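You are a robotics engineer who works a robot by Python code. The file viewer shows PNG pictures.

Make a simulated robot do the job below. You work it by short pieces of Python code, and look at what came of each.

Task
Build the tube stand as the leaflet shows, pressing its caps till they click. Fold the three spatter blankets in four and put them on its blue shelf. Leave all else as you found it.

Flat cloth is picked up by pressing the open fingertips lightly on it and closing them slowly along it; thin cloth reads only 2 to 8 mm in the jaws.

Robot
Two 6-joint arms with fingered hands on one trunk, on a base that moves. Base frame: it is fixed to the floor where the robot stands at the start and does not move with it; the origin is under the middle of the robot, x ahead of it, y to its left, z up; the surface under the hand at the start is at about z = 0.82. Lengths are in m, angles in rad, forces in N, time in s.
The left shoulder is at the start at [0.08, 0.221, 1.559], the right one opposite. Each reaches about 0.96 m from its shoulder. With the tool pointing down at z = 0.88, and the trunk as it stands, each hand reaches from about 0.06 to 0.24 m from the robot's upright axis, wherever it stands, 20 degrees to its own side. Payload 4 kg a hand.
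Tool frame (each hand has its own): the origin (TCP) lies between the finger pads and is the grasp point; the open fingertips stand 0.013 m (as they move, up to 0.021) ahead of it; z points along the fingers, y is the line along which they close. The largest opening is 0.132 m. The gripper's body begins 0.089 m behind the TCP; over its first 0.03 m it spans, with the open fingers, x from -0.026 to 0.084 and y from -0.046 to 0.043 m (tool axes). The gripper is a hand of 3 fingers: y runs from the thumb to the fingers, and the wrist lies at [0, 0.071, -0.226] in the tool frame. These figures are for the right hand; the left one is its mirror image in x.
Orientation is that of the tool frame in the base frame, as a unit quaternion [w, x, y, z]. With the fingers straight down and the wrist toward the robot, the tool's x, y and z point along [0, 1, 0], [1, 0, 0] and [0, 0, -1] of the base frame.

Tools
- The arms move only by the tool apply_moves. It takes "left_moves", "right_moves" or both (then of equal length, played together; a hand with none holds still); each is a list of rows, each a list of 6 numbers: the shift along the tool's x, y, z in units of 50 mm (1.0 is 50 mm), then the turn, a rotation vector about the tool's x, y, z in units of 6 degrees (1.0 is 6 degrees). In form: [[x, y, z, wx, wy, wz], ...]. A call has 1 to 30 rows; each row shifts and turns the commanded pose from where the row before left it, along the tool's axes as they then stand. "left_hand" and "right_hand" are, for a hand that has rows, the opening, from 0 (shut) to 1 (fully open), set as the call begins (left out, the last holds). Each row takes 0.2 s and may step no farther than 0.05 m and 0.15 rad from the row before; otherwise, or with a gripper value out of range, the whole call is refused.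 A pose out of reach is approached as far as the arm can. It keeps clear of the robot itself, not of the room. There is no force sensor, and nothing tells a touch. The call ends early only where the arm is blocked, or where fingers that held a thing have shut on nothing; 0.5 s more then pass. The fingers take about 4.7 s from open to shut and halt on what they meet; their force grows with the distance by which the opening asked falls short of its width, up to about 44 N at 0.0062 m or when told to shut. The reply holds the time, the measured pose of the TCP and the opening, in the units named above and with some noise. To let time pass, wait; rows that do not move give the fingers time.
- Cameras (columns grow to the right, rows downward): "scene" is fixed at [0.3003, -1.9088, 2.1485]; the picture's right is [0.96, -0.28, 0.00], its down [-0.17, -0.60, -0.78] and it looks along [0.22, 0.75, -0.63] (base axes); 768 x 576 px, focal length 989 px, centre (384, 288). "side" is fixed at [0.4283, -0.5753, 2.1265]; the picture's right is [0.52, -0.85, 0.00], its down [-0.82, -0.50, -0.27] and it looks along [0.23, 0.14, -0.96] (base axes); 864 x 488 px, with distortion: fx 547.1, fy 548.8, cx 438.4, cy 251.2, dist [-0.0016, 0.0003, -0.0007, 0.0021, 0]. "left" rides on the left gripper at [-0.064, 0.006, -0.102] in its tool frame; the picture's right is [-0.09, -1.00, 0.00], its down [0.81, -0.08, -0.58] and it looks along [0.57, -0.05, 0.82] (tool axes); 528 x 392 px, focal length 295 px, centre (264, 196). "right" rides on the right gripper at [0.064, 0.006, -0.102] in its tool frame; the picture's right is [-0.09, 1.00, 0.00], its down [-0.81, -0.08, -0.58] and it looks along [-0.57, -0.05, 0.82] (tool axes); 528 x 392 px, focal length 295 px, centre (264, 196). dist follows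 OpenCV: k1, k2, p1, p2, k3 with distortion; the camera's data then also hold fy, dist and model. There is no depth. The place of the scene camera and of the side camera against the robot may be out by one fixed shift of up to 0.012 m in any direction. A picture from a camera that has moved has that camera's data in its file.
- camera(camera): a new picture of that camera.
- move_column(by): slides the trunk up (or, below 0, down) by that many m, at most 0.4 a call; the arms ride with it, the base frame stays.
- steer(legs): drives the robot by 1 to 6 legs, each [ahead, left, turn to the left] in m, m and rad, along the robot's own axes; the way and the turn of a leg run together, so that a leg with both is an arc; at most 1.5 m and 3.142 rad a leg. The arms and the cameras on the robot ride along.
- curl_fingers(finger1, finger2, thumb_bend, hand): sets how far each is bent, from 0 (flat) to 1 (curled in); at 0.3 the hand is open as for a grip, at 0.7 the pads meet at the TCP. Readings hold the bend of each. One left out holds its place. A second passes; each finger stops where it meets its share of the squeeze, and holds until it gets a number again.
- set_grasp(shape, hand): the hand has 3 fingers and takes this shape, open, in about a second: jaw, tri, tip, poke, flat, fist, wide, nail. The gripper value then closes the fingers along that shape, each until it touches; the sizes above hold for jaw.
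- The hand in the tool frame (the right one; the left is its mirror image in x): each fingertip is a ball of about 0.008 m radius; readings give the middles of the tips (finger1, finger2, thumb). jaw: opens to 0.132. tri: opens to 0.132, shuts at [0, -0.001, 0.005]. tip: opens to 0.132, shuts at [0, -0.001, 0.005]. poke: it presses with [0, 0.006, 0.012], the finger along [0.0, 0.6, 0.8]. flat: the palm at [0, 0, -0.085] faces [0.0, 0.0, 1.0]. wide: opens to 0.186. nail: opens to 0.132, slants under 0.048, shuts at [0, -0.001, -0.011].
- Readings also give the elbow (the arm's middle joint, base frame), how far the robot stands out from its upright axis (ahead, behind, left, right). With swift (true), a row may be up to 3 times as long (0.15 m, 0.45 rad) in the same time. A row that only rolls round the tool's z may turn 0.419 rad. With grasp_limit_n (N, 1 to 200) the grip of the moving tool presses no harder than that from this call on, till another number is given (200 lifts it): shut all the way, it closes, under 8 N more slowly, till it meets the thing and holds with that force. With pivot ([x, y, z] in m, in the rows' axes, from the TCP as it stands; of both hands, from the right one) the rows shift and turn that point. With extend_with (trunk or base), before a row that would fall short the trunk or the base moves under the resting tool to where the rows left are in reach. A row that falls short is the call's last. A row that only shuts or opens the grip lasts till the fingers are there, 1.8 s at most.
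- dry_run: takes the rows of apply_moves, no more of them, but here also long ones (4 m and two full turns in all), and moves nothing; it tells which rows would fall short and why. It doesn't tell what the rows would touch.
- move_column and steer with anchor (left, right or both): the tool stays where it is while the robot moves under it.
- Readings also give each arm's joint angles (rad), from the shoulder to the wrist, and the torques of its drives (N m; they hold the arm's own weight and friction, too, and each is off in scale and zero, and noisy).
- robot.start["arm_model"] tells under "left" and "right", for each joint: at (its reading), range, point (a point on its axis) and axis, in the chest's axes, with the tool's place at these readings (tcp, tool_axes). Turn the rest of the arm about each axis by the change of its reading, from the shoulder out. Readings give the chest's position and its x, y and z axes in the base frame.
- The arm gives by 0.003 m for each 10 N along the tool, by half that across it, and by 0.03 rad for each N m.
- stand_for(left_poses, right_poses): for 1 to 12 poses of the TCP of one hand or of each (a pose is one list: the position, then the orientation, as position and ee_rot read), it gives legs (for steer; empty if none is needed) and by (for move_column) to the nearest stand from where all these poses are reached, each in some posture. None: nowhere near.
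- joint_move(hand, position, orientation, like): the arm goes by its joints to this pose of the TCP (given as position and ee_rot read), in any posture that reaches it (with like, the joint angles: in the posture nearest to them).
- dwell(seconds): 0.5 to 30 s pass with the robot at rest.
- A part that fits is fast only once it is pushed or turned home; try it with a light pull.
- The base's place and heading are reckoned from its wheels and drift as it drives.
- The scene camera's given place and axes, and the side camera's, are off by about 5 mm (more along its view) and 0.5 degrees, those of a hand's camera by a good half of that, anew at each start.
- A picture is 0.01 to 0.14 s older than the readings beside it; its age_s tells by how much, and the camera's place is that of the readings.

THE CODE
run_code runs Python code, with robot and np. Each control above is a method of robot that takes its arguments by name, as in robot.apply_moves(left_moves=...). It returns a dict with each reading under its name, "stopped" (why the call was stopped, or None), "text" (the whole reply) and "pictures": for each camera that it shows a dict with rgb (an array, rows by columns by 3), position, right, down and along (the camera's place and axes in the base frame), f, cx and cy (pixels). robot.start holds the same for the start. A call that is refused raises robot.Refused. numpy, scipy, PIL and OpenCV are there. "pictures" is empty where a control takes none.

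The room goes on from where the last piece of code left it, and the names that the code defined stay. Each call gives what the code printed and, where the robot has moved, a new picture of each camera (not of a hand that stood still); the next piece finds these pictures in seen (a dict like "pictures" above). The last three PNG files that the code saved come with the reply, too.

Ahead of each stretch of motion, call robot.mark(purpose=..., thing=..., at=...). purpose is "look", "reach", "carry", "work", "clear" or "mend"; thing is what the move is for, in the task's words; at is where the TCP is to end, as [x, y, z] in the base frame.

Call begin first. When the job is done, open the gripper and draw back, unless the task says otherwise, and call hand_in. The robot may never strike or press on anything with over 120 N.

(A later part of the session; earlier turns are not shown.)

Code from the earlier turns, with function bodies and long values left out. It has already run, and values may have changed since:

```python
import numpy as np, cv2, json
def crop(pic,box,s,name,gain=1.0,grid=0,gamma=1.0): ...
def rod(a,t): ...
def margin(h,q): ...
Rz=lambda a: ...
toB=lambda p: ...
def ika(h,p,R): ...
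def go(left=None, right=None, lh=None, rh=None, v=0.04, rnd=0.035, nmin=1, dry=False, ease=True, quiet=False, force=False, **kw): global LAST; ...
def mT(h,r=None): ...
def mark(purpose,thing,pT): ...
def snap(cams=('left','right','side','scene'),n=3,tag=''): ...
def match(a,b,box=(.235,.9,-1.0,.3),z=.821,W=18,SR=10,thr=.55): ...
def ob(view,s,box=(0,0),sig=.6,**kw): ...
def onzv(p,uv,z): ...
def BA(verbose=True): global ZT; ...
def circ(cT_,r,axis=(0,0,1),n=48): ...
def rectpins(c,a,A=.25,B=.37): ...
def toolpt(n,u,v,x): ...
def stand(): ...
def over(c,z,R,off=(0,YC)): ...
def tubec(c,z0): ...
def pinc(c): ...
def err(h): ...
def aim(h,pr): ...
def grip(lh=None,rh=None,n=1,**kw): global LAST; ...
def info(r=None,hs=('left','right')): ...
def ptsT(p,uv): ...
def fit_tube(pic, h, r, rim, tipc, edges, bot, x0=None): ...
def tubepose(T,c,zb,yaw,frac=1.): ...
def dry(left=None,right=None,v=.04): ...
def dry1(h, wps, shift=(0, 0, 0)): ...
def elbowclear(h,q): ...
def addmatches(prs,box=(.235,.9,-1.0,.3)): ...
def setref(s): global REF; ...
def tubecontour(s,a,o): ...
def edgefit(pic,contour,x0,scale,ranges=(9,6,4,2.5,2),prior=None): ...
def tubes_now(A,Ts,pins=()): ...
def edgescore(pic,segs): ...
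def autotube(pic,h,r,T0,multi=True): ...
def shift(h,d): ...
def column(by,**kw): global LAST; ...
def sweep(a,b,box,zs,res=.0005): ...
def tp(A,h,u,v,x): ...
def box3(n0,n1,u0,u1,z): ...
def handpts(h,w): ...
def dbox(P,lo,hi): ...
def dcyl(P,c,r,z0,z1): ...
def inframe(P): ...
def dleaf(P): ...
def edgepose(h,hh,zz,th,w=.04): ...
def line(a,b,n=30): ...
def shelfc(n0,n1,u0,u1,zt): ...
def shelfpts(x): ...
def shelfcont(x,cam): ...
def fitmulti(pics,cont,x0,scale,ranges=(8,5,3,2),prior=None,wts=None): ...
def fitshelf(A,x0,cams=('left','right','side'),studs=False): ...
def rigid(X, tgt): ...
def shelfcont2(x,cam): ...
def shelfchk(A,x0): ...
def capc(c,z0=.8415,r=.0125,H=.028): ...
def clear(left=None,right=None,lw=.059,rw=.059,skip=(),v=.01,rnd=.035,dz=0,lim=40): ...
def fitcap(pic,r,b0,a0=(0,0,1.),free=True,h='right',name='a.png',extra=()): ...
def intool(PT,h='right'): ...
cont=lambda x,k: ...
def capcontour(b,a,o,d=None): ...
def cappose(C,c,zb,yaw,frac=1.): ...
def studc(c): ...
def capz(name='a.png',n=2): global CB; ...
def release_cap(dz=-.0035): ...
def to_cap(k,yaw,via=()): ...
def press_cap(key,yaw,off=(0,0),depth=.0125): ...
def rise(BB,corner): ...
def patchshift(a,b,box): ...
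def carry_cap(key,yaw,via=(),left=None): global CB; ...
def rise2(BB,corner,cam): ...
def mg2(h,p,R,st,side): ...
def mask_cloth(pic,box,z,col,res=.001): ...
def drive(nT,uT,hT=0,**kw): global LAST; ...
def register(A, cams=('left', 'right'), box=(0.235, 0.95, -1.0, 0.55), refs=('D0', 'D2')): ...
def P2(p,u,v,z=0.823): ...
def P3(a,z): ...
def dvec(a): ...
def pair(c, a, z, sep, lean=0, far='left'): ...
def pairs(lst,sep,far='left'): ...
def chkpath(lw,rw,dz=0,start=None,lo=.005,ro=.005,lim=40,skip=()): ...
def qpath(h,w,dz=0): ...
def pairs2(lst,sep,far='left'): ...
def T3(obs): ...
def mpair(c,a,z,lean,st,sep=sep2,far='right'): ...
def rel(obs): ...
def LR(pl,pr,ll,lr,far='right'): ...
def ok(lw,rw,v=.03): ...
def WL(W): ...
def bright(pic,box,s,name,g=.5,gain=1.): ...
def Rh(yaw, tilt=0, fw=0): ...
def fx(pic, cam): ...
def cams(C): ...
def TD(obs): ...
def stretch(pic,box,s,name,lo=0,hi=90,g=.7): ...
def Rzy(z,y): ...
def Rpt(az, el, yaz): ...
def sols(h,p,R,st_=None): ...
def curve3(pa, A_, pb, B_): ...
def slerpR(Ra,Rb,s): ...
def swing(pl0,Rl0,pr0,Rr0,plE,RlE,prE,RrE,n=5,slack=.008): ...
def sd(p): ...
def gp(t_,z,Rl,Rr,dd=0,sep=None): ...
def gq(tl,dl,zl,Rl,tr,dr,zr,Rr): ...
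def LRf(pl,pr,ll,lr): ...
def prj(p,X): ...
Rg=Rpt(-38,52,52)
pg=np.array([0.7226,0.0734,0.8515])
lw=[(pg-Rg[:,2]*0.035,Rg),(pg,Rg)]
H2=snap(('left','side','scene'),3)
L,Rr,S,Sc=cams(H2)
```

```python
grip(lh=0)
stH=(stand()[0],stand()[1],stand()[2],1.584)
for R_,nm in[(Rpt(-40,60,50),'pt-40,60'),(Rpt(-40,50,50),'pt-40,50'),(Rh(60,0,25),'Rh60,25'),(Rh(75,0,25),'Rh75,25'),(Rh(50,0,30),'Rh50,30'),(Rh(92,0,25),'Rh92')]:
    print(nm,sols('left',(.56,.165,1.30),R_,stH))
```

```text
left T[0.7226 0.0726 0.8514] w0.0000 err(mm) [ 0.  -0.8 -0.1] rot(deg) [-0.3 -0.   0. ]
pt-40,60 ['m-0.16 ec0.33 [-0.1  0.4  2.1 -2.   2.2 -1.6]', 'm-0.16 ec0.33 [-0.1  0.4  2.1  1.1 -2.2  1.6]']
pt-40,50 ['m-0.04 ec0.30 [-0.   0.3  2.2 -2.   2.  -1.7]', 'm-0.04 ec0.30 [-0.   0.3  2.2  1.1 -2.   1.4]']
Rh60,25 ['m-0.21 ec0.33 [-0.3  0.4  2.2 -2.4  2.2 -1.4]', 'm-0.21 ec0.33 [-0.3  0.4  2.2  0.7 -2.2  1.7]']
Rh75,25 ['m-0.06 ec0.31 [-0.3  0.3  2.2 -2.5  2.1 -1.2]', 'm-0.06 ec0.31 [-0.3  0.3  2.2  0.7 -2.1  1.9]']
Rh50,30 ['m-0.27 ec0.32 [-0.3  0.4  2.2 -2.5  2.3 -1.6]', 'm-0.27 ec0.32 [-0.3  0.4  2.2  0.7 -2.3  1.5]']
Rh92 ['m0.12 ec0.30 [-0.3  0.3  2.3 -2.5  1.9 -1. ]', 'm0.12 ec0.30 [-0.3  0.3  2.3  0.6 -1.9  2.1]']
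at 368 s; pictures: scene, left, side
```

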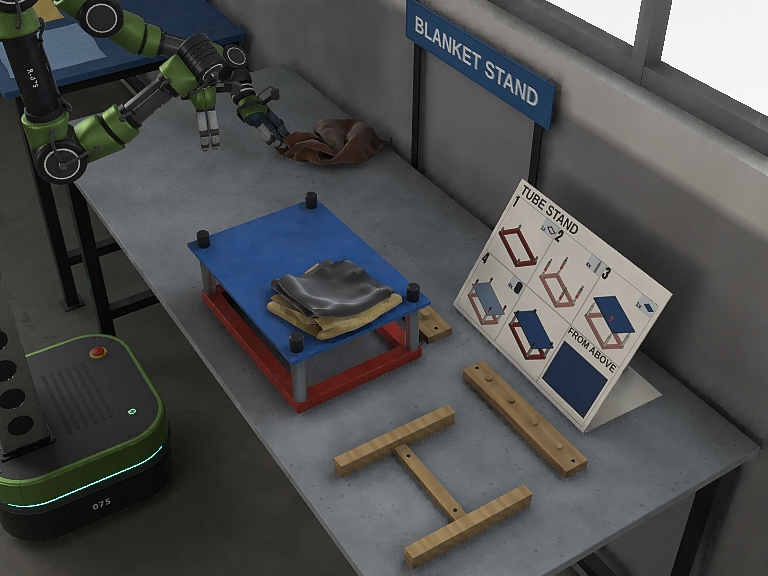

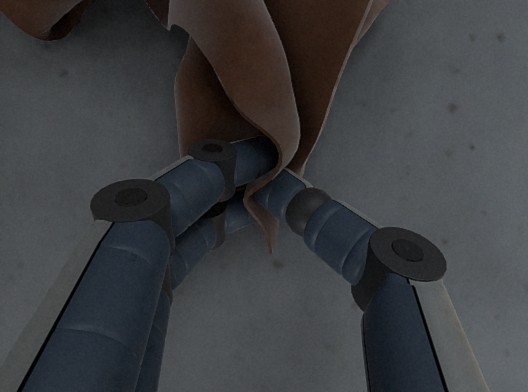

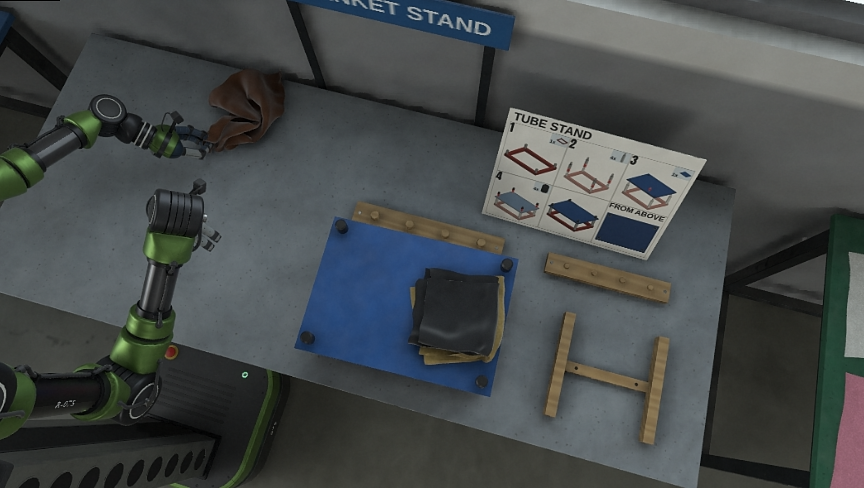

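```python
RH=Rh(88,0,26)
lw=[((.705,.09,.93),slerpR(Rg,RH,.2)),((.63,.14,1.08),slerpR(Rg,RH,.7)),((.575,.17,1.20),RH)]
clear(lw,None,.005,.039)
if ok(lw,None,.035):
    mark('carry','brown spatter blanket',(.575,.17,1.30))
    r=go(lw,None,v=.035)
    if not r['stopped']:
        column(0.10)
H3=snap(('left','side','scene'),3)
```

```text
left margin 0.1 jump 0.14 elbow 0.286 {'table': (15.0, 0.0, 18.0)}
dry: OK 13
left rows 13 margin 0.1 jump 0.27 q [-0.23  0.32  2.23  0.63 -1.91  2.  ]
left T[0.5749 0.1688 1.1998] w0.0000 err(mm) [-0.1 -1.2 -0.2] rot(deg) [ 0.  -0.1 -0. ]
left T[0.5754 0.1685 1.2988] w0.0000 err(mm) [ 0.4 -1.5 -1.2] rot(deg) [ 0.  -0.1 -0. ]
right T[ 0.4602 -0.0978  1.1296] w0.0391 err(mm) [ 0.1 -0.5  0.1] rot(deg) [0. 0. 0.]
chest 1.5841
at 379 s; pictures: scene, right, left, side
```

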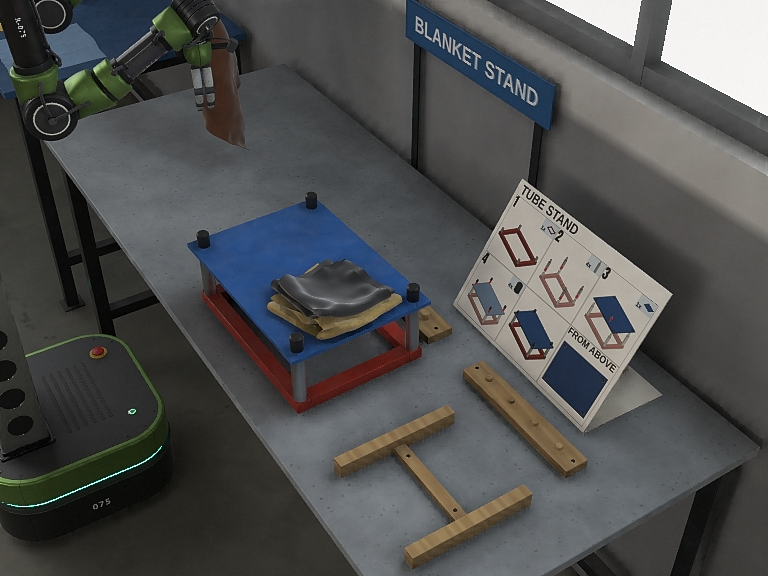

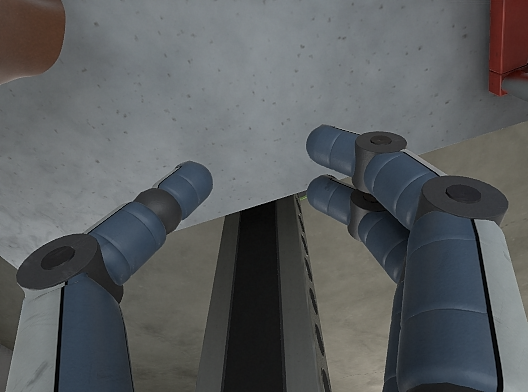

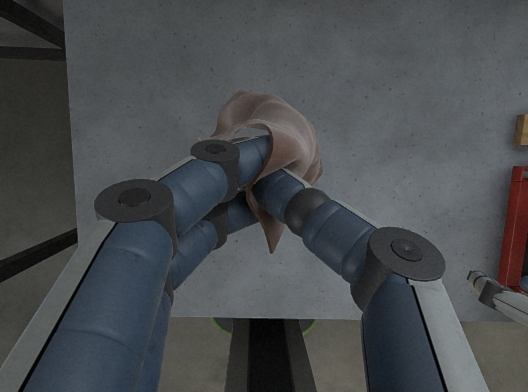

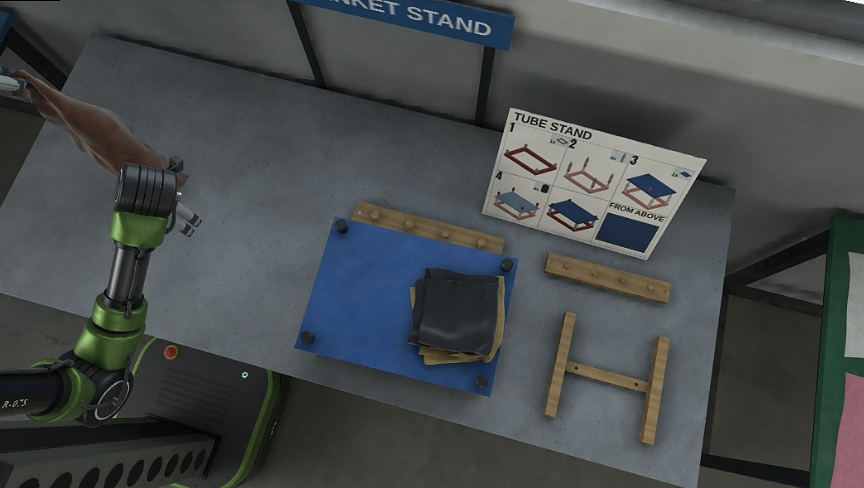

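```python
for k in ['G5','G6','G7','G8','G9','G10','G11','G12']:
    r=globals()[k]['r']
    s=k
    for h in('left','right'):
        p,R=mT(h,r); s+=' | %s %s z%s y%s q%s'%(h[0],p.round(3),R[:,2].round(2),R[:,1].round(2),np.round(r[h+'_joint angles'],1))
    print(s)
L,Rr,S,Sc=cams(H3)
crop(S,(0,50,220,230),4.5,'a.png',gamma=.6,grid=10)
crop(Sc,(170,0,290,165),6,'b.png',gamma=.6,grid=10)
crop(L,(180,70,350,270),5,'c.png',gamma=.6,grid=10)
print(T3([(S,189.5,175),(Sc,250,149)]))
```

```text
G5 | l [0.479 0.17  1.31 ] z[ 0.37 -0.   -0.93] y[-0.56  0.8  -0.23] q[-0.4  0.3  0.   2.3  0.3 -1.6  2.6] | r [ 0.41  -0.079  1.04 ] z[ 0.47  0.53 -0.71] y[-0.47 -0.52 -0.71] q[ 0.6 -0.3  0.   1.8  1.5 -1.4  1.5]
G6 | l [0.47  0.191 1.27 ] z[ 0.42 -0.   -0.91] y[-0.03  1.   -0.02] q[-0.3  0.2  0.   2.3  0.6 -1.8  2. ] | r [ 0.485 -0.035  1.025] z[-0.03  0.95 -0.31] y[-1.   -0.04 -0.  ] q[ 0.4  0.2  0.   1.1  1.4 -1.2  2.7]
G7 | l [0.47  0.192 1.27 ] z[ 0.42 -0.   -0.91] y[-0.03  1.   -0.02] q[-0.3  0.2  0.   2.3  0.6 -1.8  2. ] | r [0.465 0.123 1.004] z[ 0.22  0.96 -0.18] y[-0.97  0.23  0.  ] q[-0.  -0.1  0.   1.3  1.9 -0.6  2.6]
G8 | l [0.427 0.27  1.19 ] z[ 0.42 -0.   -0.91] y[0.23 0.97 0.1 ] q[-0.1  0.   0.   2.3  0.7 -1.9  1.6] | r [0.604 0.061 1.19 ] z[ 0.   -0.01 -1.  ] y[-0.77 -0.64  0.  ] q[-0.2  0.5  0.   1.6  0.3 -1.5  2.7]
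G9 | l [0.292 0.135 0.979] z[ 0.23  0.16 -0.96] y[0.58 0.77 0.27] q[-0.7 -0.1  0.   1.8  0.4 -1.6  1.6] | r [ 0.468 -0.075  0.978] z[ 0.   -0.01 -1.  ] y[-0.77 -0.64  0.  ] q[ 0.1  0.   0.   1.7  0.5 -1.2  2.3]
G10 | l [0.374 0.261 0.848] z[-0.15 -0.19 -0.97] y[ 0.59  0.77 -0.24] q[-0.   0.2  0.   1.1  0.7 -1.9  0.9] | r [0.566 0.063 0.852] z[-0.17 -0.17 -0.97] y[-0.71 -0.66  0.24] q[-0.3  0.6  0.   0.6  0.3 -0.8  2.5]
G11 | l [0.411 0.299 0.93 ] z[-0.   -0.01 -1.  ] y[ 0.26  0.97 -0.01] q[ 0.   0.1  0.   1.6  0.7 -1.8  1.4] | r [0.576 0.07  0.935] z[ 0. -0. -1.] y[-0.58 -0.82  0.  ] q[-0.2  0.4  0.   1.2  0.5 -1.1  2.2]
G12 | l [0.473 0.191 0.872] z[ 0. -0. -1.] y[-0.69  0.73 -0.  ] q[-0.3  0.1  0.   1.4  0.4 -0.9  2.4] | r [0.378 0.102 0.872] z[ 0.   -0.01 -1.  ] y[ 0.69 -0.73  0.01] q[-0.3  0.1  0.   1.3  0.6 -1.7  1.2]
(array([0.626 , 0.071 , 0.8695]), array([1.6, 1.6]))
at 379 s; pictures: a.png, b.png, c.png
```

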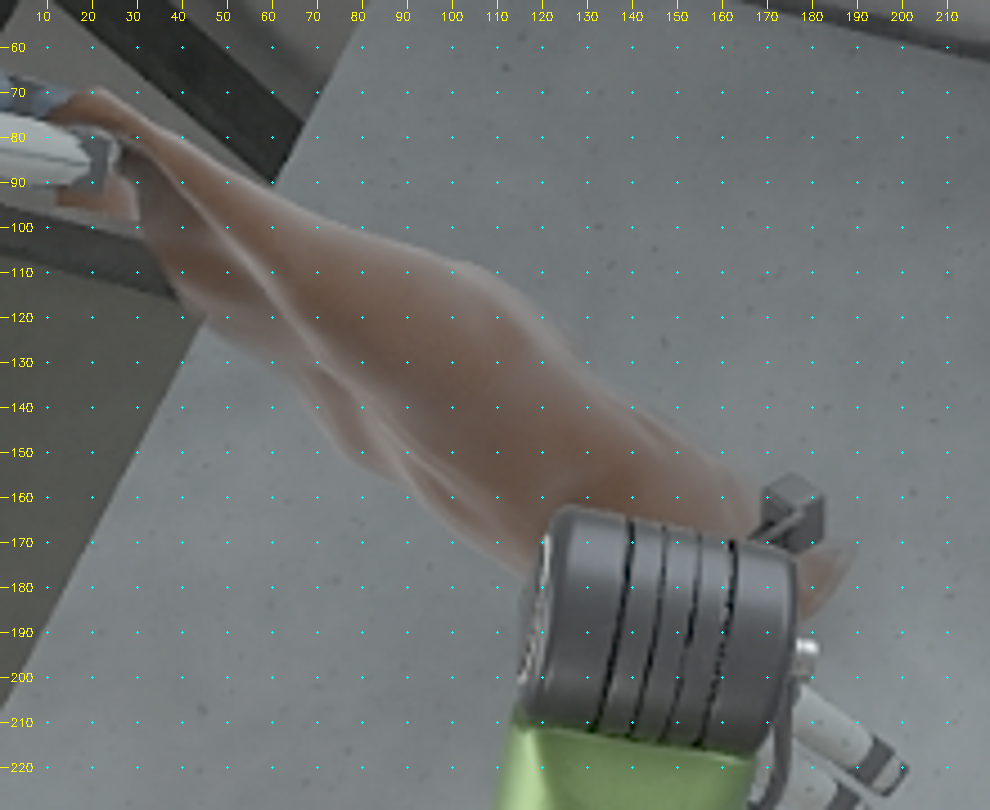

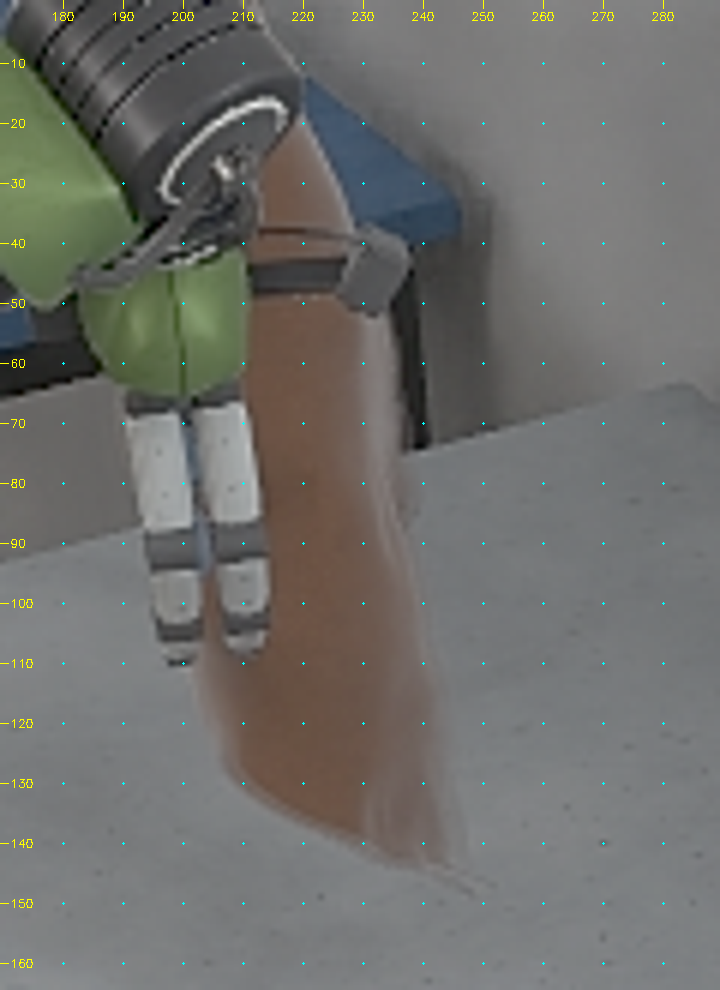

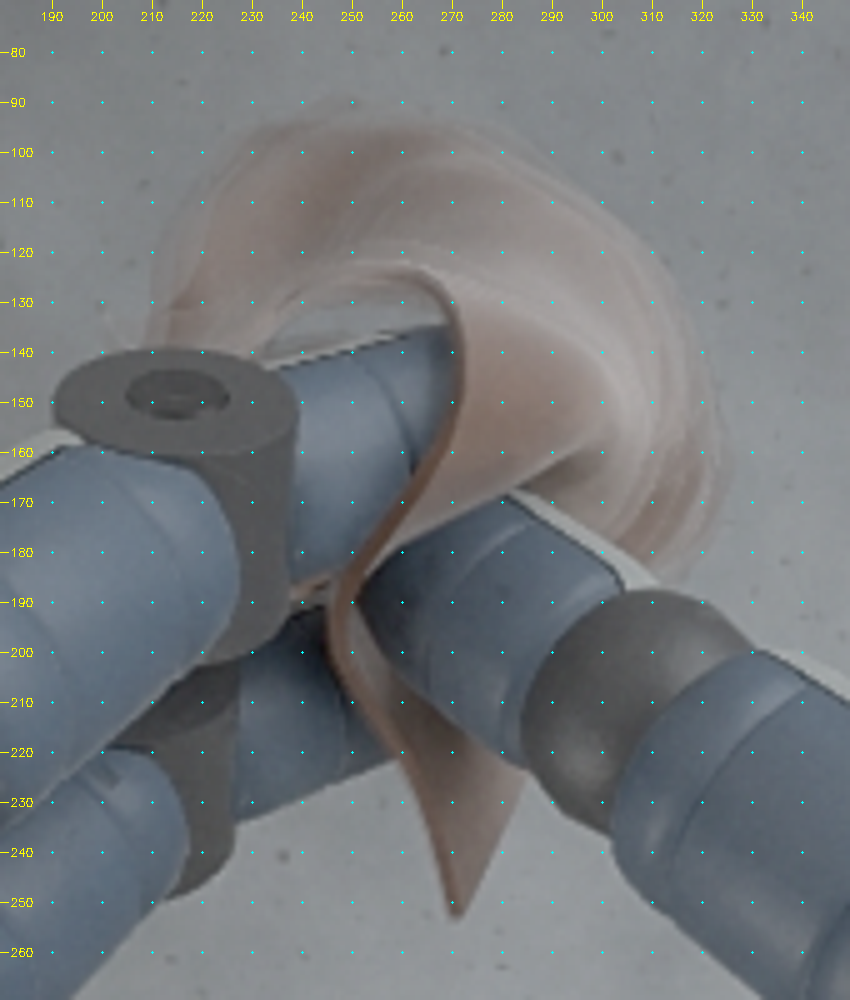

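```python
LAST=robot.dwell(seconds=3)
H4=snap(('left','right','side','scene'),2)
L,Rr,S,Sc=cams(H4)
crop(S,(0,50,220,230),4.5,'a.png',gamma=.6,grid=10)
crop(Sc,(170,0,290,165),6,'b.png',gamma=.6,grid=10)
crop(L,(160,70,350,270),5,'c.png',gamma=.6,grid=10)
```

```text
at 383 s; pictures: scene, side, a.png, b.png, c.png
```

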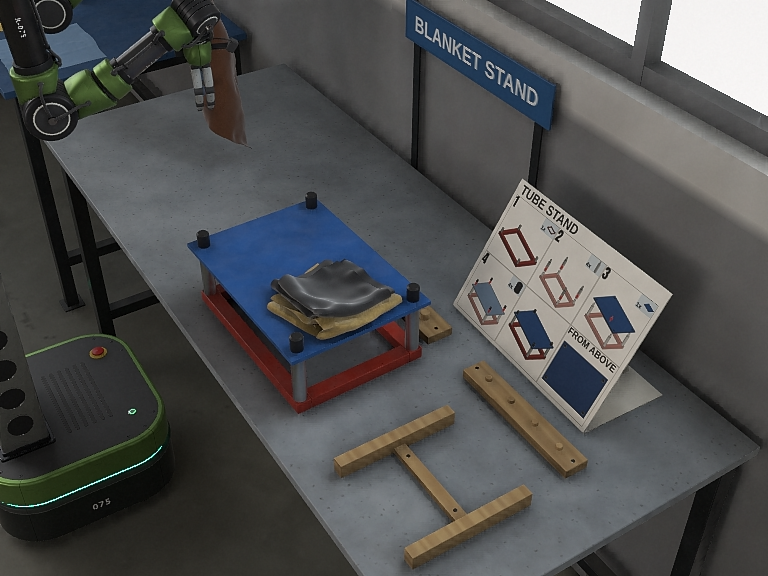

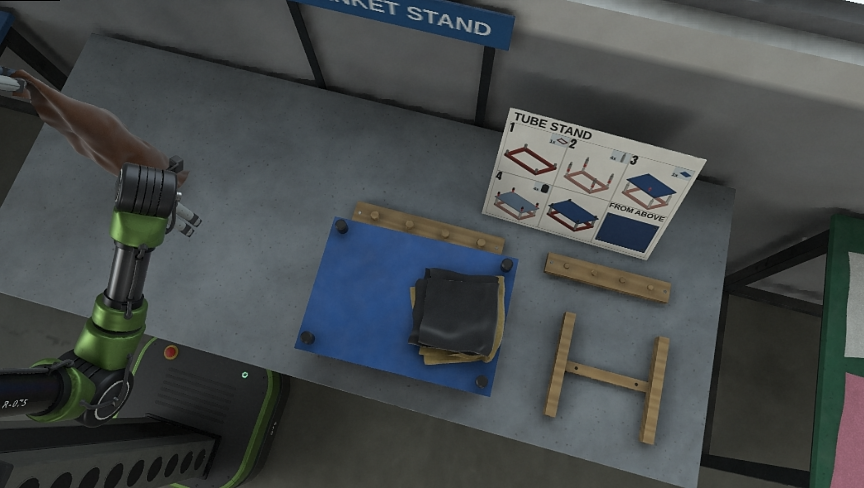

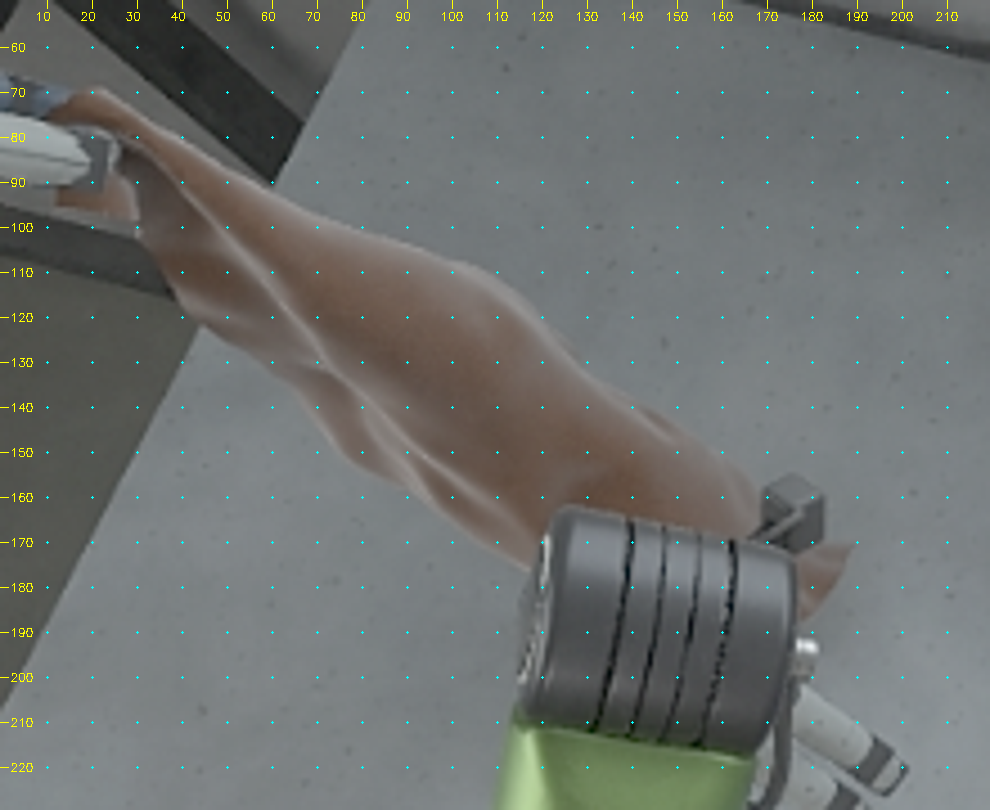

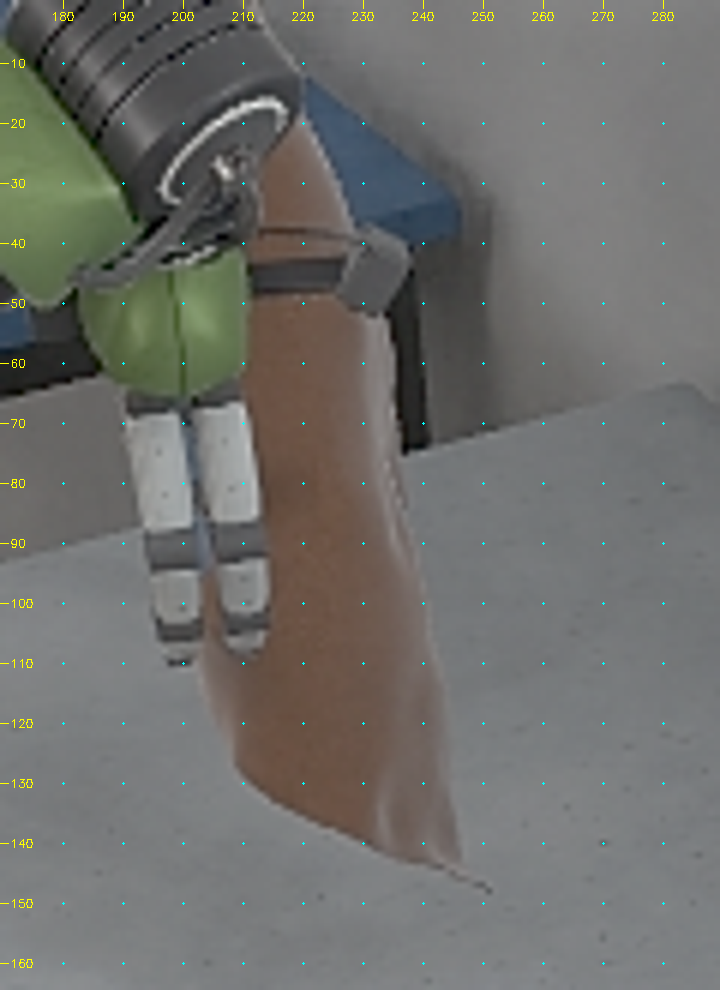

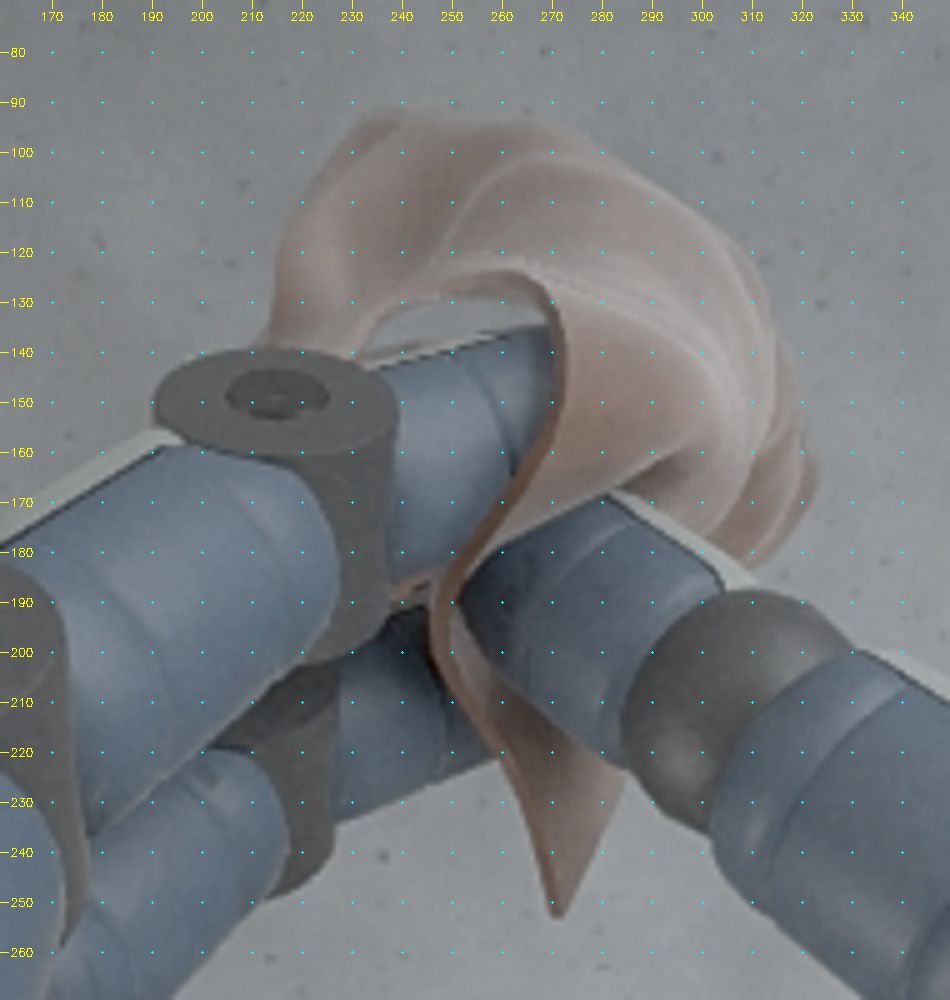

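```python
print([ (j['range']) for j in robot.start['arm_model']['left']['joints']] if 'joints' in robot.start['arm_model']['left'] else robot.start['arm_model']['left'].keys())
def s1(h,p,R,st=None,sg=-1):
    st=st or stand(); Rc=Rz(st[2]); s=ika(h,Rc.T@(np.array(p)-[st[0],st[1],st[3]])-[.0056,0,0],Rc.T@R)
    s=[q for q in s if q[4]*sg>0 and abs(q[0])<1.9]
    return 'm%.2f ec%.2f %s'%(margin(h,s[0]),elbowclear(h,s[0]),np.round(s[0],2)) if s else 'none'
for p in[(.575,.17,1.29),(.60,.22,1.28),(.62,.12,1.28)]:
    print(p)
    for yaz in(140,155,170,180):
        for el in(90,70,50,35):
            R_=Rpt(yaz-270,el,yaz)
            print('  ',yaz,el,s1('left',p,R_), '| +fw20',s1('left',p,rod([0,1,0],-np.radians(20))@R_))
crop(Rr,(0,0,130,120),7,'a.png',gamma=.6,grid=10)
```

```text
dict_keys(['at', 'range', 'point', 'axis', 'slides', 'tcp', 'tool_axes'])
(0.575, 0.17, 1.29)
   140 90 m0.12 ec0.34 [-0.27  0.43  2.09  0.29 -1.86  2.88] | +fw20 m0.24 ec0.27 [-0.33  0.22  2.29  0.17 -1.54  2.76]
   140 70 m-0.05 ec0.36 [-0.12  0.47  1.95  0.64 -1.86  3.05] | +fw20 m0.13 ec0.31 [-0.14  0.31  2.18  0.57 -1.64  2.87]
   140 50 m-0.11 ec0.38 [-0.01  0.5   1.76  0.95 -1.81 -3.11] | +fw20 m0.03 ec0.34 [-0.01  0.37  1.99  0.92 -1.67  2.97]
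   140 35 m-0.05 ec0.38 [ 0.05  0.5   1.61  1.16 -1.77 -3.05] | +fw20 m-0.01 ec0.36 [ 0.06  0.41  1.81  1.15 -1.67  3.01]
   155 90 m-0.06 ec0.33 [-0.31  0.42  2.1   0.09 -1.83  3.06] | +fw20 m0.00 ec0.27 [-0.38  0.21  2.3  -0.04 -1.49  3.  ]
   155 70 m-0.05 ec0.35 [-0.14  0.42  2.04  0.47 -1.8  -3.05] | +fw20 m-0.07 ec0.29 [-0.16  0.24  2.25  0.41 -1.52  3.07]
   155 50 m0.06 ec0.35 [ 0.    0.41  1.92  0.82 -1.71 -2.94] | +fw20 m-0.12 ec0.31 [ 0.01  0.26  2.11  0.82 -1.5   3.12]
   155 35 m0.11 ec0.35 [ 0.08  0.38  1.8   1.05 -1.63 -2.9 ] | +fw20 m-0.13 ec0.32 [ 0.09  0.28  1.96  1.08 -1.47  3.13]
   170 90 m-0.03 ec0.33 [-0.36  0.42  2.1  -0.12 -1.83 -3.04] | +fw20 m-0.03 ec0.26 [-0.43  0.21  2.29 -0.25 -1.48 -3.04]
   170 70 m0.14 ec0.33 [-0.17  0.38  2.12  0.28 -1.76 -2.86] | +fw20 m0.02 ec0.27 [-0.21  0.17  2.31  0.21 -1.42 -2.98]
   170 50 m0.25 ec0.32 [-0.01  0.32  2.06  0.64 -1.62 -2.76] | +fw20 m0.02 ec0.27 [-0.01  0.15  2.21  0.66 -1.33 -2.98]
   170 35 m0.27 ec0.31 [ 0.08  0.27  1.98  0.89 -1.5  -2.73] | +fw20 m-0.02 ec0.27 [ 0.09  0.14  2.09  0.98 -1.26 -3.02]
   180 90 m0.09 ec0.33 [-0.39  0.43  2.09 -0.25 -1.85 -2.91] | +fw20 m0.13 ec0.26 [-0.46  0.22  2.28 -0.39 -1.51 -2.87]
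   180 70 m0.25 ec0.32 [-0.21  0.36  2.16  0.13 -1.76 -2.74] | +fw20 m0.19 ec0.26 [-0.25  0.14  2.33  0.06 -1.38 -2.81]
   180 50 m0.38 ec0.30 [-0.04  0.26  2.15  0.5  -1.57 -2.63] | +fw20 m0.17 ec0.24 [-0.04  0.07  2.28  0.52 -1.22 -2.83]
   180 35 m0.40 ec0.29 [ 0.07  0.19  2.09  0.75 -1.41 -2.6 ] | +fw20 m0.09 ec0.24 [ 0.08  0.04  2.17  0.87 -1.11 -2.91]
(0.6, 0.22, 1.28)
   140 90 m0.17 ec0.35 [-0.15  0.44  2.03  0.36 -1.84  2.79] | +fw20 m0.32 ec0.28 [-0.17  0.23  2.25  0.29 -1.52  2.66]
   140 70 m0.05 ec0.38 [-0.01  0.5   1.86  0.69 -1.86  2.95] | +fw20 m0.23 ec0.33 [-0.01  0.33  2.1   0.66 -1.64  2.78]
   140 50 m-0.07 ec0.40 [ 0.09  0.55  1.64  0.98 -1.84  3.07] | +fw20 m0.13 ec0.36 [ 0.1   0.41  1.88  0.98 -1.69  2.87]
   140 35 m-0.12 ec0.41 [ 0.14  0.57  1.47  1.18 -1.81  3.13] | +fw20 m0.09 ec0.38 [ 0.15  0.46  1.69  1.19 -1.71  2.92]
   155 90 m0.02 ec0.34 [-0.19  0.42  2.06  0.17 -1.8   2.98] | +fw20 m0.10 ec0.28 [-0.22  0.21  2.26  0.1  -1.45  2.9 ]
   155 70 m-0.13 ec0.36 [-0.02  0.45  1.96  0.54 -1.79  3.14] | +fw20 m0.03 ec0.30 [-0.02  0.26  2.17  0.52 -1.51  2.97]
   155 50 m-0.04 ec0.37 [ 0.11  0.45  1.81  0.87 -1.72 -3.04] | +fw20 m-0.02 ec0.33 [ 0.12  0.31  2.    0.9  -1.52  3.02]
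   155 35 m0.01 ec0.37 [ 0.17  0.45  1.67  1.09 -1.66 -3.  ] | +fw20 m-0.03 ec0.34 [ 0.19  0.34  1.83  1.15 -1.52  3.04]
   170 90 m-0.11 ec0.34 [-0.23  0.42  2.06 -0.03 -1.79 -3.11] | +fw20 m-0.12 ec0.27 [-0.27  0.2   2.26 -0.12 -1.43 -3.12]
   170 70 m0.04 ec0.35 [-0.05  0.4   2.04  0.36 -1.74 -2.96] | +fw20 m-0.08 ec0.28 [-0.06  0.19  2.24  0.34 -1.4  -3.09]
   170 50 m0.14 ec0.34 [ 0.1   0.36  1.96  0.71 -1.62 -2.86] | +fw20 m-0.08 ec0.29 [ 0.12  0.19  2.11  0.78 -1.35 -3.09]
   170 35 m0.17 ec0.34 [ 0.19  0.33  1.86  0.96 -1.52 -2.83] | +fw20 m-0.12 ec0.30 [ 0.21  0.2   1.97  1.07 -1.31 -3.12]
   180 90 m0.02 ec0.34 [-0.26  0.42  2.06 -0.16 -1.8  -2.99] | +fw20 m0.05 ec0.27 [-0.31  0.2   2.26 -0.26 -1.44 -2.95]
   180 70 m0.18 ec0.34 [-0.08  0.37  2.09  0.22 -1.72 -2.83] | +fw20 m0.09 ec0.27 [-0.09  0.16  2.27  0.2  -1.35 -2.92]
   180 50 m0.27 ec0.32 [ 0.09  0.3   2.05  0.58 -1.57 -2.73] | +fw20 m0.05 ec0.26 [ 0.1   0.12  2.18  0.66 -1.23 -2.95]
   180 35 m0.29 ec0.31 [ 0.18  0.25  1.98  0.84 -1.43 -2.71] | +fw20 m-0.02 ec0.26 [ 0.2   0.11  2.06  0.99 -1.17 -3.02]
(0.62, 0.12, 1.28)
   140 90 m0.10 ec0.36 [-0.35  0.52  1.88  0.23 -1.73  2.9 ] | +fw20 m0.20 ec0.30 [-0.41  0.32  2.09  0.1  -1.44  2.8 ]
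   140 70 m-0.04 ec0.38 [-0.21  0.57  1.74  0.58 -1.73  3.04] | +fw20 m0.12 ec0.33 [-0.24  0.39  1.99  0.49 -1.52  2.88]
   140 50 m-0.13 ec0.40 [-0.1   0.59  1.56  0.89 -1.69  3.13] | +fw20 m0.06 ec0.36 [-0.11  0.45  1.81  0.85 -1.55  2.95]
   140 35 m-0.11 ec0.41 [-0.04  0.61  1.4   1.1  -1.65 -3.11] | +fw20 m0.04 ec0.38 [-0.04  0.5   1.63  1.09 -1.55  2.97]
   155 90 m-0.10 ec0.35 [-0.39  0.51  1.89  0.04 -1.71  3.1 ] | +fw20 m-0.05 ec0.29 [-0.45  0.31  2.1  -0.1  -1.39  3.05]
   155 70 m-0.04 ec0.36 [-0.23  0.51  1.84  0.41 -1.68 -3.04] | +fw20 m-0.10 ec0.31 [-0.26  0.33  2.07  0.33 -1.41  3.1 ]
   155 50 m0.05 ec0.37 [-0.1   0.49  1.73  0.75 -1.59 -2.95] | +fw20 m-0.12 ec0.33 [-0.11  0.35  1.94  0.74 -1.38  3.12]
   155 35 m0.07 ec0.37 [-0.02  0.47  1.62  0.99 -1.51 -2.93] | +fw20 m-0.11 ec0.34 [-0.03  0.36  1.79  1.02 -1.35  3.11]
   170 90 m0.03 ec0.35 [-0.42  0.52  1.88 -0.16 -1.72 -2.98] | +fw20 m0.03 ec0.28 [-0.5   0.32  2.08 -0.31 -1.4  -2.97]
   170 70 m0.17 ec0.35 [-0.26  0.47  1.92  0.21 -1.65 -2.83] | +fw20 m0.07 ec0.29 [-0.31  0.27  2.12  0.12 -1.33 -2.93]
   170 50 m0.26 ec0.34 [-0.12  0.4   1.89  0.56 -1.5  -2.74] | +fw20 m0.06 ec0.29 [-0.13  0.24  2.05  0.57 -1.22 -2.95]
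   170 35 m0.27 ec0.33 [-0.03  0.35  1.82  0.82 -1.37 -2.73] | +fw20 m-0.01 ec0.29 [-0.03  0.23  1.94  0.9  -1.14 -3.01]
   180 90 m0.16 ec0.35 [-0.45  0.53  1.87 -0.28 -1.74 -2.84] | +fw20 m0.21 ec0.28 [-0.52  0.33  2.07 -0.45 -1.43 -2.8 ]
   180 70 m0.31 ec0.34 [-0.29  0.45  1.96  0.07 -1.64 -2.69] | +fw20 m0.26 ec0.28 [-0.34  0.24  2.15 -0.03 -1.3  -2.74]
   180 50 m0.41 ec0.32 [-0.15  0.35  1.97  0.41 -1.46 -2.59] | +fw20 m0.23 ec0.27 [-0.17  0.17  2.11  0.41 -1.12 -2.77]
   180 35 m0.42 ec0.31 [-0.06  0.28  1.94  0.67 -1.29 -2.58] | +fw20 m0.13 ec0.26 [-0.06  0.14  2.02  0.78 -0.99 -2.88]
at 383 s; pictures: a.png
```

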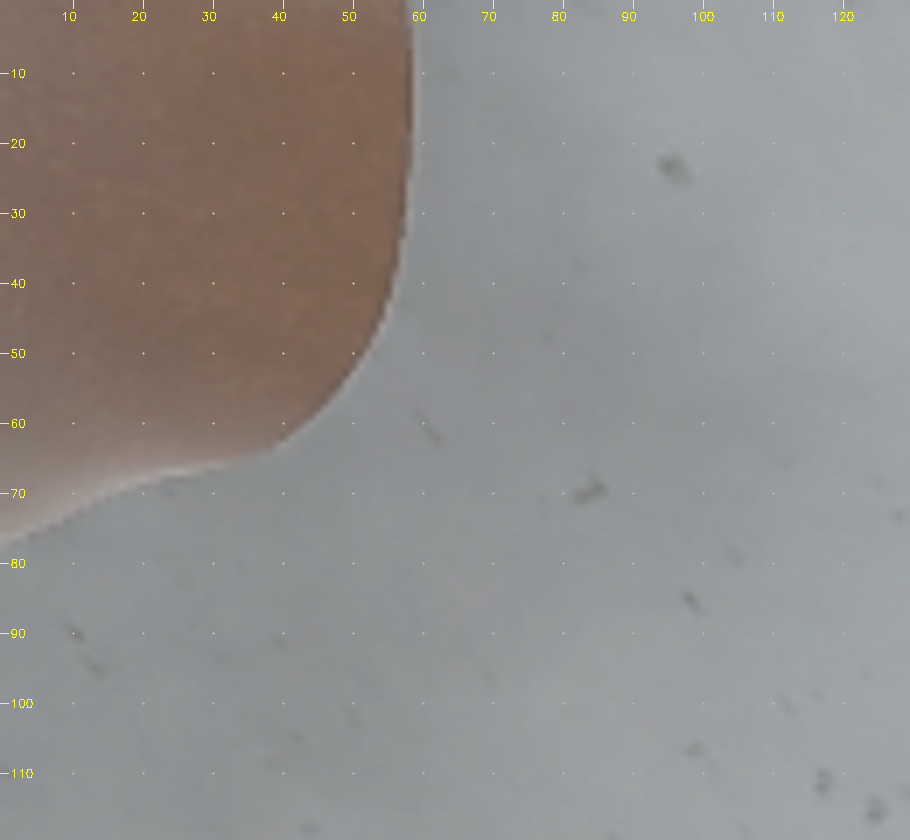

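```python
print(robot.start['arm_model']['left']['range'],robot.start['arm_model']['right']['range'])
for p in[(.42,.08,1.0),(.54,.19,1.0),(.54,.30,1.0)]:
    print(p)
    for az in(-10,10,30,50,70):
        print('  az',az,' | '.join('el%d '%el+s1('right',p,Rpt(az,el,az+90)) for el in(10,35)),'  camUp',s1('right',p,Rpt(az,25,az-90)))
```

```text
[[-1.8675, 1.8675], [-1.15192, 2.16421], [0.0, 0.0], [0.03491, 2.56563], [-2.86234, 2.86234], [-2.00713, 2.00713], [-3.00197, 3.00197]] [[-1.8675, 1.8675], [-1.15192, 2.16421], [0.0, 0.0], [0.03491, 2.56563], [-2.86234, 2.86234], [-2.00713, 2.00713], [-3.00197, 3.00197]]
(0.42, 0.08, 1.0)
  az -10 el10 m-0.01 ec0.24 [ 1.88 -1.11  1.22  2.14 -1.38  1.55] | el35 m0.00 ec0.20 [-1.15 -0.13  1.58 -0.99 -2.   -0.04]   camUp m0.16 ec0.25 [-1.07 -0.46  1.73 -1.42 -0.48 -2.84]
  az 10 el10 m0.28 ec0.22 [-1.27 -0.26  1.41 -1.35 -1.73  0.34] | el35 m0.33 ec0.23 [-1.13 -0.3   1.73 -1.09 -1.68 -0.21]   camUp m0.60 ec0.23 [-0.68 -0.55  1.78  1.58 -0.22  0.21]
  az 30 el10 m0.72 ec0.25 [-1.1  -0.43  1.53 -1.57 -1.26  0.34] | el35 m0.69 ec0.25 [-0.99 -0.46  1.84 -1.15 -1.22 -0.38]   camUp m0.64 ec0.15 [-0.19 -0.51  1.76  1.38 -1.01  0.12]
  az 50 el10 m0.63 ec0.21 [-0.6  -0.52  1.58 -2.23 -0.56  0.69] | el35 m0.61 ec0.23 [-0.66 -0.54  1.88 -1.09 -0.6  -0.7 ]   camUp m0.45 ec0.13 [ 0.03 -0.36  1.67  1.23 -1.56  0.02]
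  az 70 el10 m0.69 ec0.14 [-0.07 -0.45  1.54  2.17 -0.54  2.29] | el35 m0.43 ec0.16 [-0.26 -0.51  1.86  0.52 -0.29 -2.57]   camUp m0.09 ec0.17 [ 0.08 -0.17  1.51  1.12 -1.92 -0.09]
(0.54, 0.19, 1.0)
  az -10 el10 m0.21 ec0.25 [-1.09  0.52  0.38 -1.21 -1.8   0.62] | el35 m0.17 ec0.23 [-1.01  0.32  1.03 -1.01 -1.84 -0.03]   camUp m-0.11 ec0.19 [-0.91 -0.06  1.4  -1.21 -0.35 -3.11]
  az 10 el10 m0.48 ec0.20 [-1.05  0.15  0.97 -1.44 -1.53  0.33] | el35 m0.46 ec0.20 [-0.98  0.11  1.31 -1.11 -1.54 -0.28]   camUp m1.00 ec0.19 [-0.71 -0.15  1.49  1.06 -0.23  0.75]
  az 30 el10 m0.91 ec0.19 [-0.92 -0.04  1.21 -1.63 -1.09  0.27] | el35 m0.86 ec0.19 [-0.88 -0.05  1.49 -1.12 -1.15 -0.5 ]   camUp m1.02 ec0.19 [-0.46 -0.13  1.48  1.33 -0.77  0.31]
  az 50 el10 m0.88 ec0.19 [-0.67 -0.13  1.3  -1.98 -0.56  0.44] | el35 m0.99 ec0.19 [-0.69 -0.13  1.58 -0.98 -0.69 -0.82]   camUp m0.74 ec0.21 [-0.29 -0.01  1.35  1.29 -1.27  0.15]
  az 70 el10 m0.09 ec0.19 [-0.4  -0.09  1.26  2.77 -0.29  1.8 ] | el35 m1.01 ec0.19 [-0.49 -0.11  1.56 -0.18 -0.34 -1.79]   camUp m0.36 ec0.27 [-0.2   0.19  1.1   1.2  -1.65 -0.03]
(0.54, 0.3, 1.0)
  az -10 el10 none | el35 none   camUp m0.13 ec0.20 [-1.07  0.21  1.07 -1.39 -0.48 -2.88]
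  az 10 el10 none | el35 m0.42 ec0.23 [-1.1   0.42  0.87 -1.09 -1.59 -0.11]   camUp m0.95 ec0.20 [-0.92  0.07  1.26 -0.08 -0.09  1.95]
  az 30 el10 m0.77 ec0.21 [-1.08  0.25  0.84 -1.59 -1.24  0.35] | el35 m0.74 ec0.21 [-1.03  0.21  1.18 -1.14 -1.27 -0.37]   camUp m1.14 ec0.21 [-0.73  0.04  1.29  1.32 -0.52  0.39]
  az 50 el10 m0.96 ec0.20 [-0.91  0.09  1.05 -1.83 -0.77  0.36] | el35 m0.96 ec0.20 [-0.9   0.09  1.34 -1.08 -0.85 -0.65]   camUp m0.99 ec0.23 [-0.55  0.12  1.19  1.34 -1.02  0.19]
  az 70 el10 m0.29 ec0.21 [-0.69  0.08  1.07 -2.58 -0.33  0.94] | el35 m1.13 ec0.21 [-0.73  0.06  1.37 -0.71 -0.44 -1.18]   camUp m0.58 ec0.29 [-0.44  0.31  0.93  1.27 -1.42 -0.  ]
at 383 s; pictures: none, as the robot has not moved
```

```python
pH=np.array([.585,.175,1.29])
for yaw in(88,60,30,0,-30,-60,-90,-110,-130):
    print(yaw,' | '.join('%d '%fw+s1('left',pH,Rh(yaw,0,fw)) for fw in(35,45,55)))
print(s1('left',pH,Rpt(-20,40,-110)))
```

```text
88 35 m0.26 ec0.28 [-0.24  0.21  2.28  0.57 -1.75  1.86] | 45 m0.22 ec0.24 [-0.26  0.09  2.34  0.52 -1.56  1.73] | 55 m0.19 ec0.21 [-0.28 -0.03  2.37  0.49 -1.34  1.59]
60 35 m-0.07 ec0.30 [-0.24  0.31  2.21  0.61 -2.08  1.52] | 45 m0.09 ec0.27 [-0.27  0.2   2.29  0.51 -1.92  1.38] | 55 m0.21 ec0.24 [-0.29  0.08  2.35  0.43 -1.72  1.26]
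30 35 m-0.38 ec0.32 [-0.29  0.39  2.13  0.48 -2.39  1.08] | 45 m-0.24 ec0.29 [-0.32  0.29  2.23  0.34 -2.24  0.95] | 55 m-0.05 ec0.26 [-0.35  0.17  2.31  0.23 -2.05  0.86]
0 35 m-0.58 ec0.33 [-0.37  0.44  2.07  0.06 -2.59  0.41] | 45 m-0.43 ec0.30 [-0.4   0.34  2.18 -0.05 -2.44  0.35] | 55 m-0.24 ec0.27 [-0.44  0.23  2.26 -0.14 -2.25  0.33]
-30 35 m-0.57 ec0.32 [-0.45  0.44  2.04 -0.55 -2.57 -0.43] | 45 m-0.42 ec0.29 [-0.49  0.34  2.14 -0.56 -2.42 -0.35] | 55 m-0.24 ec0.26 [-0.53  0.24  2.22 -0.59 -2.25 -0.26]
-60 35 m-0.35 ec0.30 [-0.53  0.4   2.06 -0.94 -2.36 -1.06] | 45 m-0.22 ec0.27 [-0.57  0.3   2.14 -0.93 -2.22 -0.91] | 55 m-0.07 ec0.24 [-0.61  0.2   2.19 -0.94 -2.07 -0.76]
-90 35 m-0.04 ec0.28 [-0.58  0.32  2.11 -1.07 -2.05 -1.48] | 45 m0.08 ec0.25 [-0.63  0.22  2.16 -1.1  -1.92 -1.32] | 55 m0.21 ec0.22 [-0.67  0.12  2.19 -1.15 -1.79 -1.14]
-110 35 m0.18 ec0.26 [-0.6   0.25  2.15 -1.07 -1.83 -1.73] | 45 m0.31 ec0.23 [-0.64  0.15  2.19 -1.13 -1.7  -1.56] | 55 m0.37 ec0.21 [-0.68  0.06  2.2  -1.23 -1.57 -1.36]
-130 35 m0.36 ec0.24 [-0.6   0.18  2.21 -1.   -1.61 -1.97] | 45 m0.34 ec0.22 [-0.64  0.08  2.23 -1.11 -1.46 -1.8 ] | 55 m0.35 ec0.20 [-0.68 -0.01  2.22 -1.25 -1.33 -1.58]
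m0.25 ec0.22 [-0.51  0.06  2.32 -0.81 -1.6  -1.45]
at 383 s; pictures: none, as the robot has not moved
```

```python
for pH in([.64,.19,1.28],[.68,.20,1.28]):
  print(pH)
  for yaw in(60,30,0,-30,-60,-90):
    print(yaw,' | '.join('%d '%fw+s1('left',pH,Rh(yaw,0,fw)) for fw in(50,58,66)))
```

```text
[0.64, 0.19, 1.28]
60 50 m0.22 ec0.28 [-0.2   0.23  2.16  0.51 -1.78  1.24] | 58 m0.36 ec0.26 [-0.21  0.14  2.2   0.46 -1.62  1.14] | 66 m0.34 ec0.23 [-0.23  0.05  2.22  0.44 -1.45  1.04]
30 50 m-0.08 ec0.30 [-0.26  0.31  2.11  0.3  -2.09  0.82] | 58 m0.08 ec0.28 [-0.27  0.22  2.17  0.23 -1.93  0.75] | 66 m0.26 ec0.25 [-0.29  0.13  2.21  0.18 -1.75  0.7 ]
0 50 m-0.25 ec0.31 [-0.34  0.36  2.06 -0.07 -2.26  0.28] | 58 m-0.09 ec0.28 [-0.36  0.27  2.13 -0.12 -2.1   0.27] | 66 m0.09 ec0.26 [-0.38  0.18  2.17 -0.17 -1.92  0.28]
-30 50 m-0.23 ec0.30 [-0.42  0.36  2.03 -0.51 -2.24 -0.32] | 58 m-0.08 ec0.28 [-0.44  0.27  2.09 -0.53 -2.09 -0.25] | 66 m0.08 ec0.25 [-0.47  0.19  2.13 -0.56 -1.93 -0.17]
-60 50 m-0.04 ec0.29 [-0.49  0.32  2.03 -0.85 -2.05 -0.82] | 58 m0.08 ec0.26 [-0.52  0.23  2.07 -0.87 -1.92 -0.7 ] | 66 m0.22 ec0.24 [-0.54  0.16  2.08 -0.9  -1.79 -0.58]
-90 50 m0.25 ec0.26 [-0.54  0.24  2.05 -1.05 -1.76 -1.22] | 58 m0.36 ec0.24 [-0.56  0.16  2.06 -1.1  -1.65 -1.07] | 66 m0.46 ec0.22 [-0.58  0.1   2.06 -1.17 -1.54 -0.91]
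[0.68, 0.2, 1.28]
60 50 m0.25 ec0.31 [-0.16  0.31  2.04  0.53 -1.76  1.19] | 58 m0.40 ec0.28 [-0.17  0.22  2.08  0.49 -1.61  1.1 ] | 66 m0.46 ec0.26 [-0.18  0.14  2.11  0.47 -1.44  1.  ]
30 50 m-0.04 ec0.33 [-0.21  0.39  1.99  0.31 -2.05  0.77] | 58 m0.11 ec0.30 [-0.23  0.3   2.05  0.25 -1.9   0.71] | 66 m0.28 ec0.28 [-0.24  0.21  2.09  0.21 -1.73  0.65]
0 50 m-0.20 ec0.34 [-0.29  0.43  1.94 -0.06 -2.2   0.24] | 58 m-0.05 ec0.31 [-0.3   0.34  2.01 -0.1  -2.05  0.23] | 66 m0.13 ec0.28 [-0.32  0.25  2.06 -0.14 -1.88  0.24]
-30 50 m-0.17 ec0.33 [-0.36  0.43  1.92 -0.48 -2.18 -0.33] | 58 m-0.03 ec0.30 [-0.38  0.34  1.98 -0.5  -2.03 -0.27] | 66 m0.13 ec0.28 [-0.4   0.26  2.02 -0.52 -1.88 -0.2 ]
-60 50 m0.02 ec0.31 [-0.43  0.38  1.92 -0.81 -1.99 -0.82] | 58 m0.14 ec0.29 [-0.45  0.3   1.96 -0.83 -1.86 -0.71] | 66 m0.28 ec0.26 [-0.47  0.23  1.99 -0.86 -1.73 -0.59]
-90 50 m0.31 ec0.28 [-0.47  0.31  1.94 -1.   -1.7  -1.21] | 58 m0.42 ec0.26 [-0.49  0.23  1.96 -1.06 -1.59 -1.07] | 66 m0.53 ec0.25 [-0.51  0.17  1.96 -1.13 -1.48 -0.92]
at 383 s; pictures: none, as the robot has not moved
```

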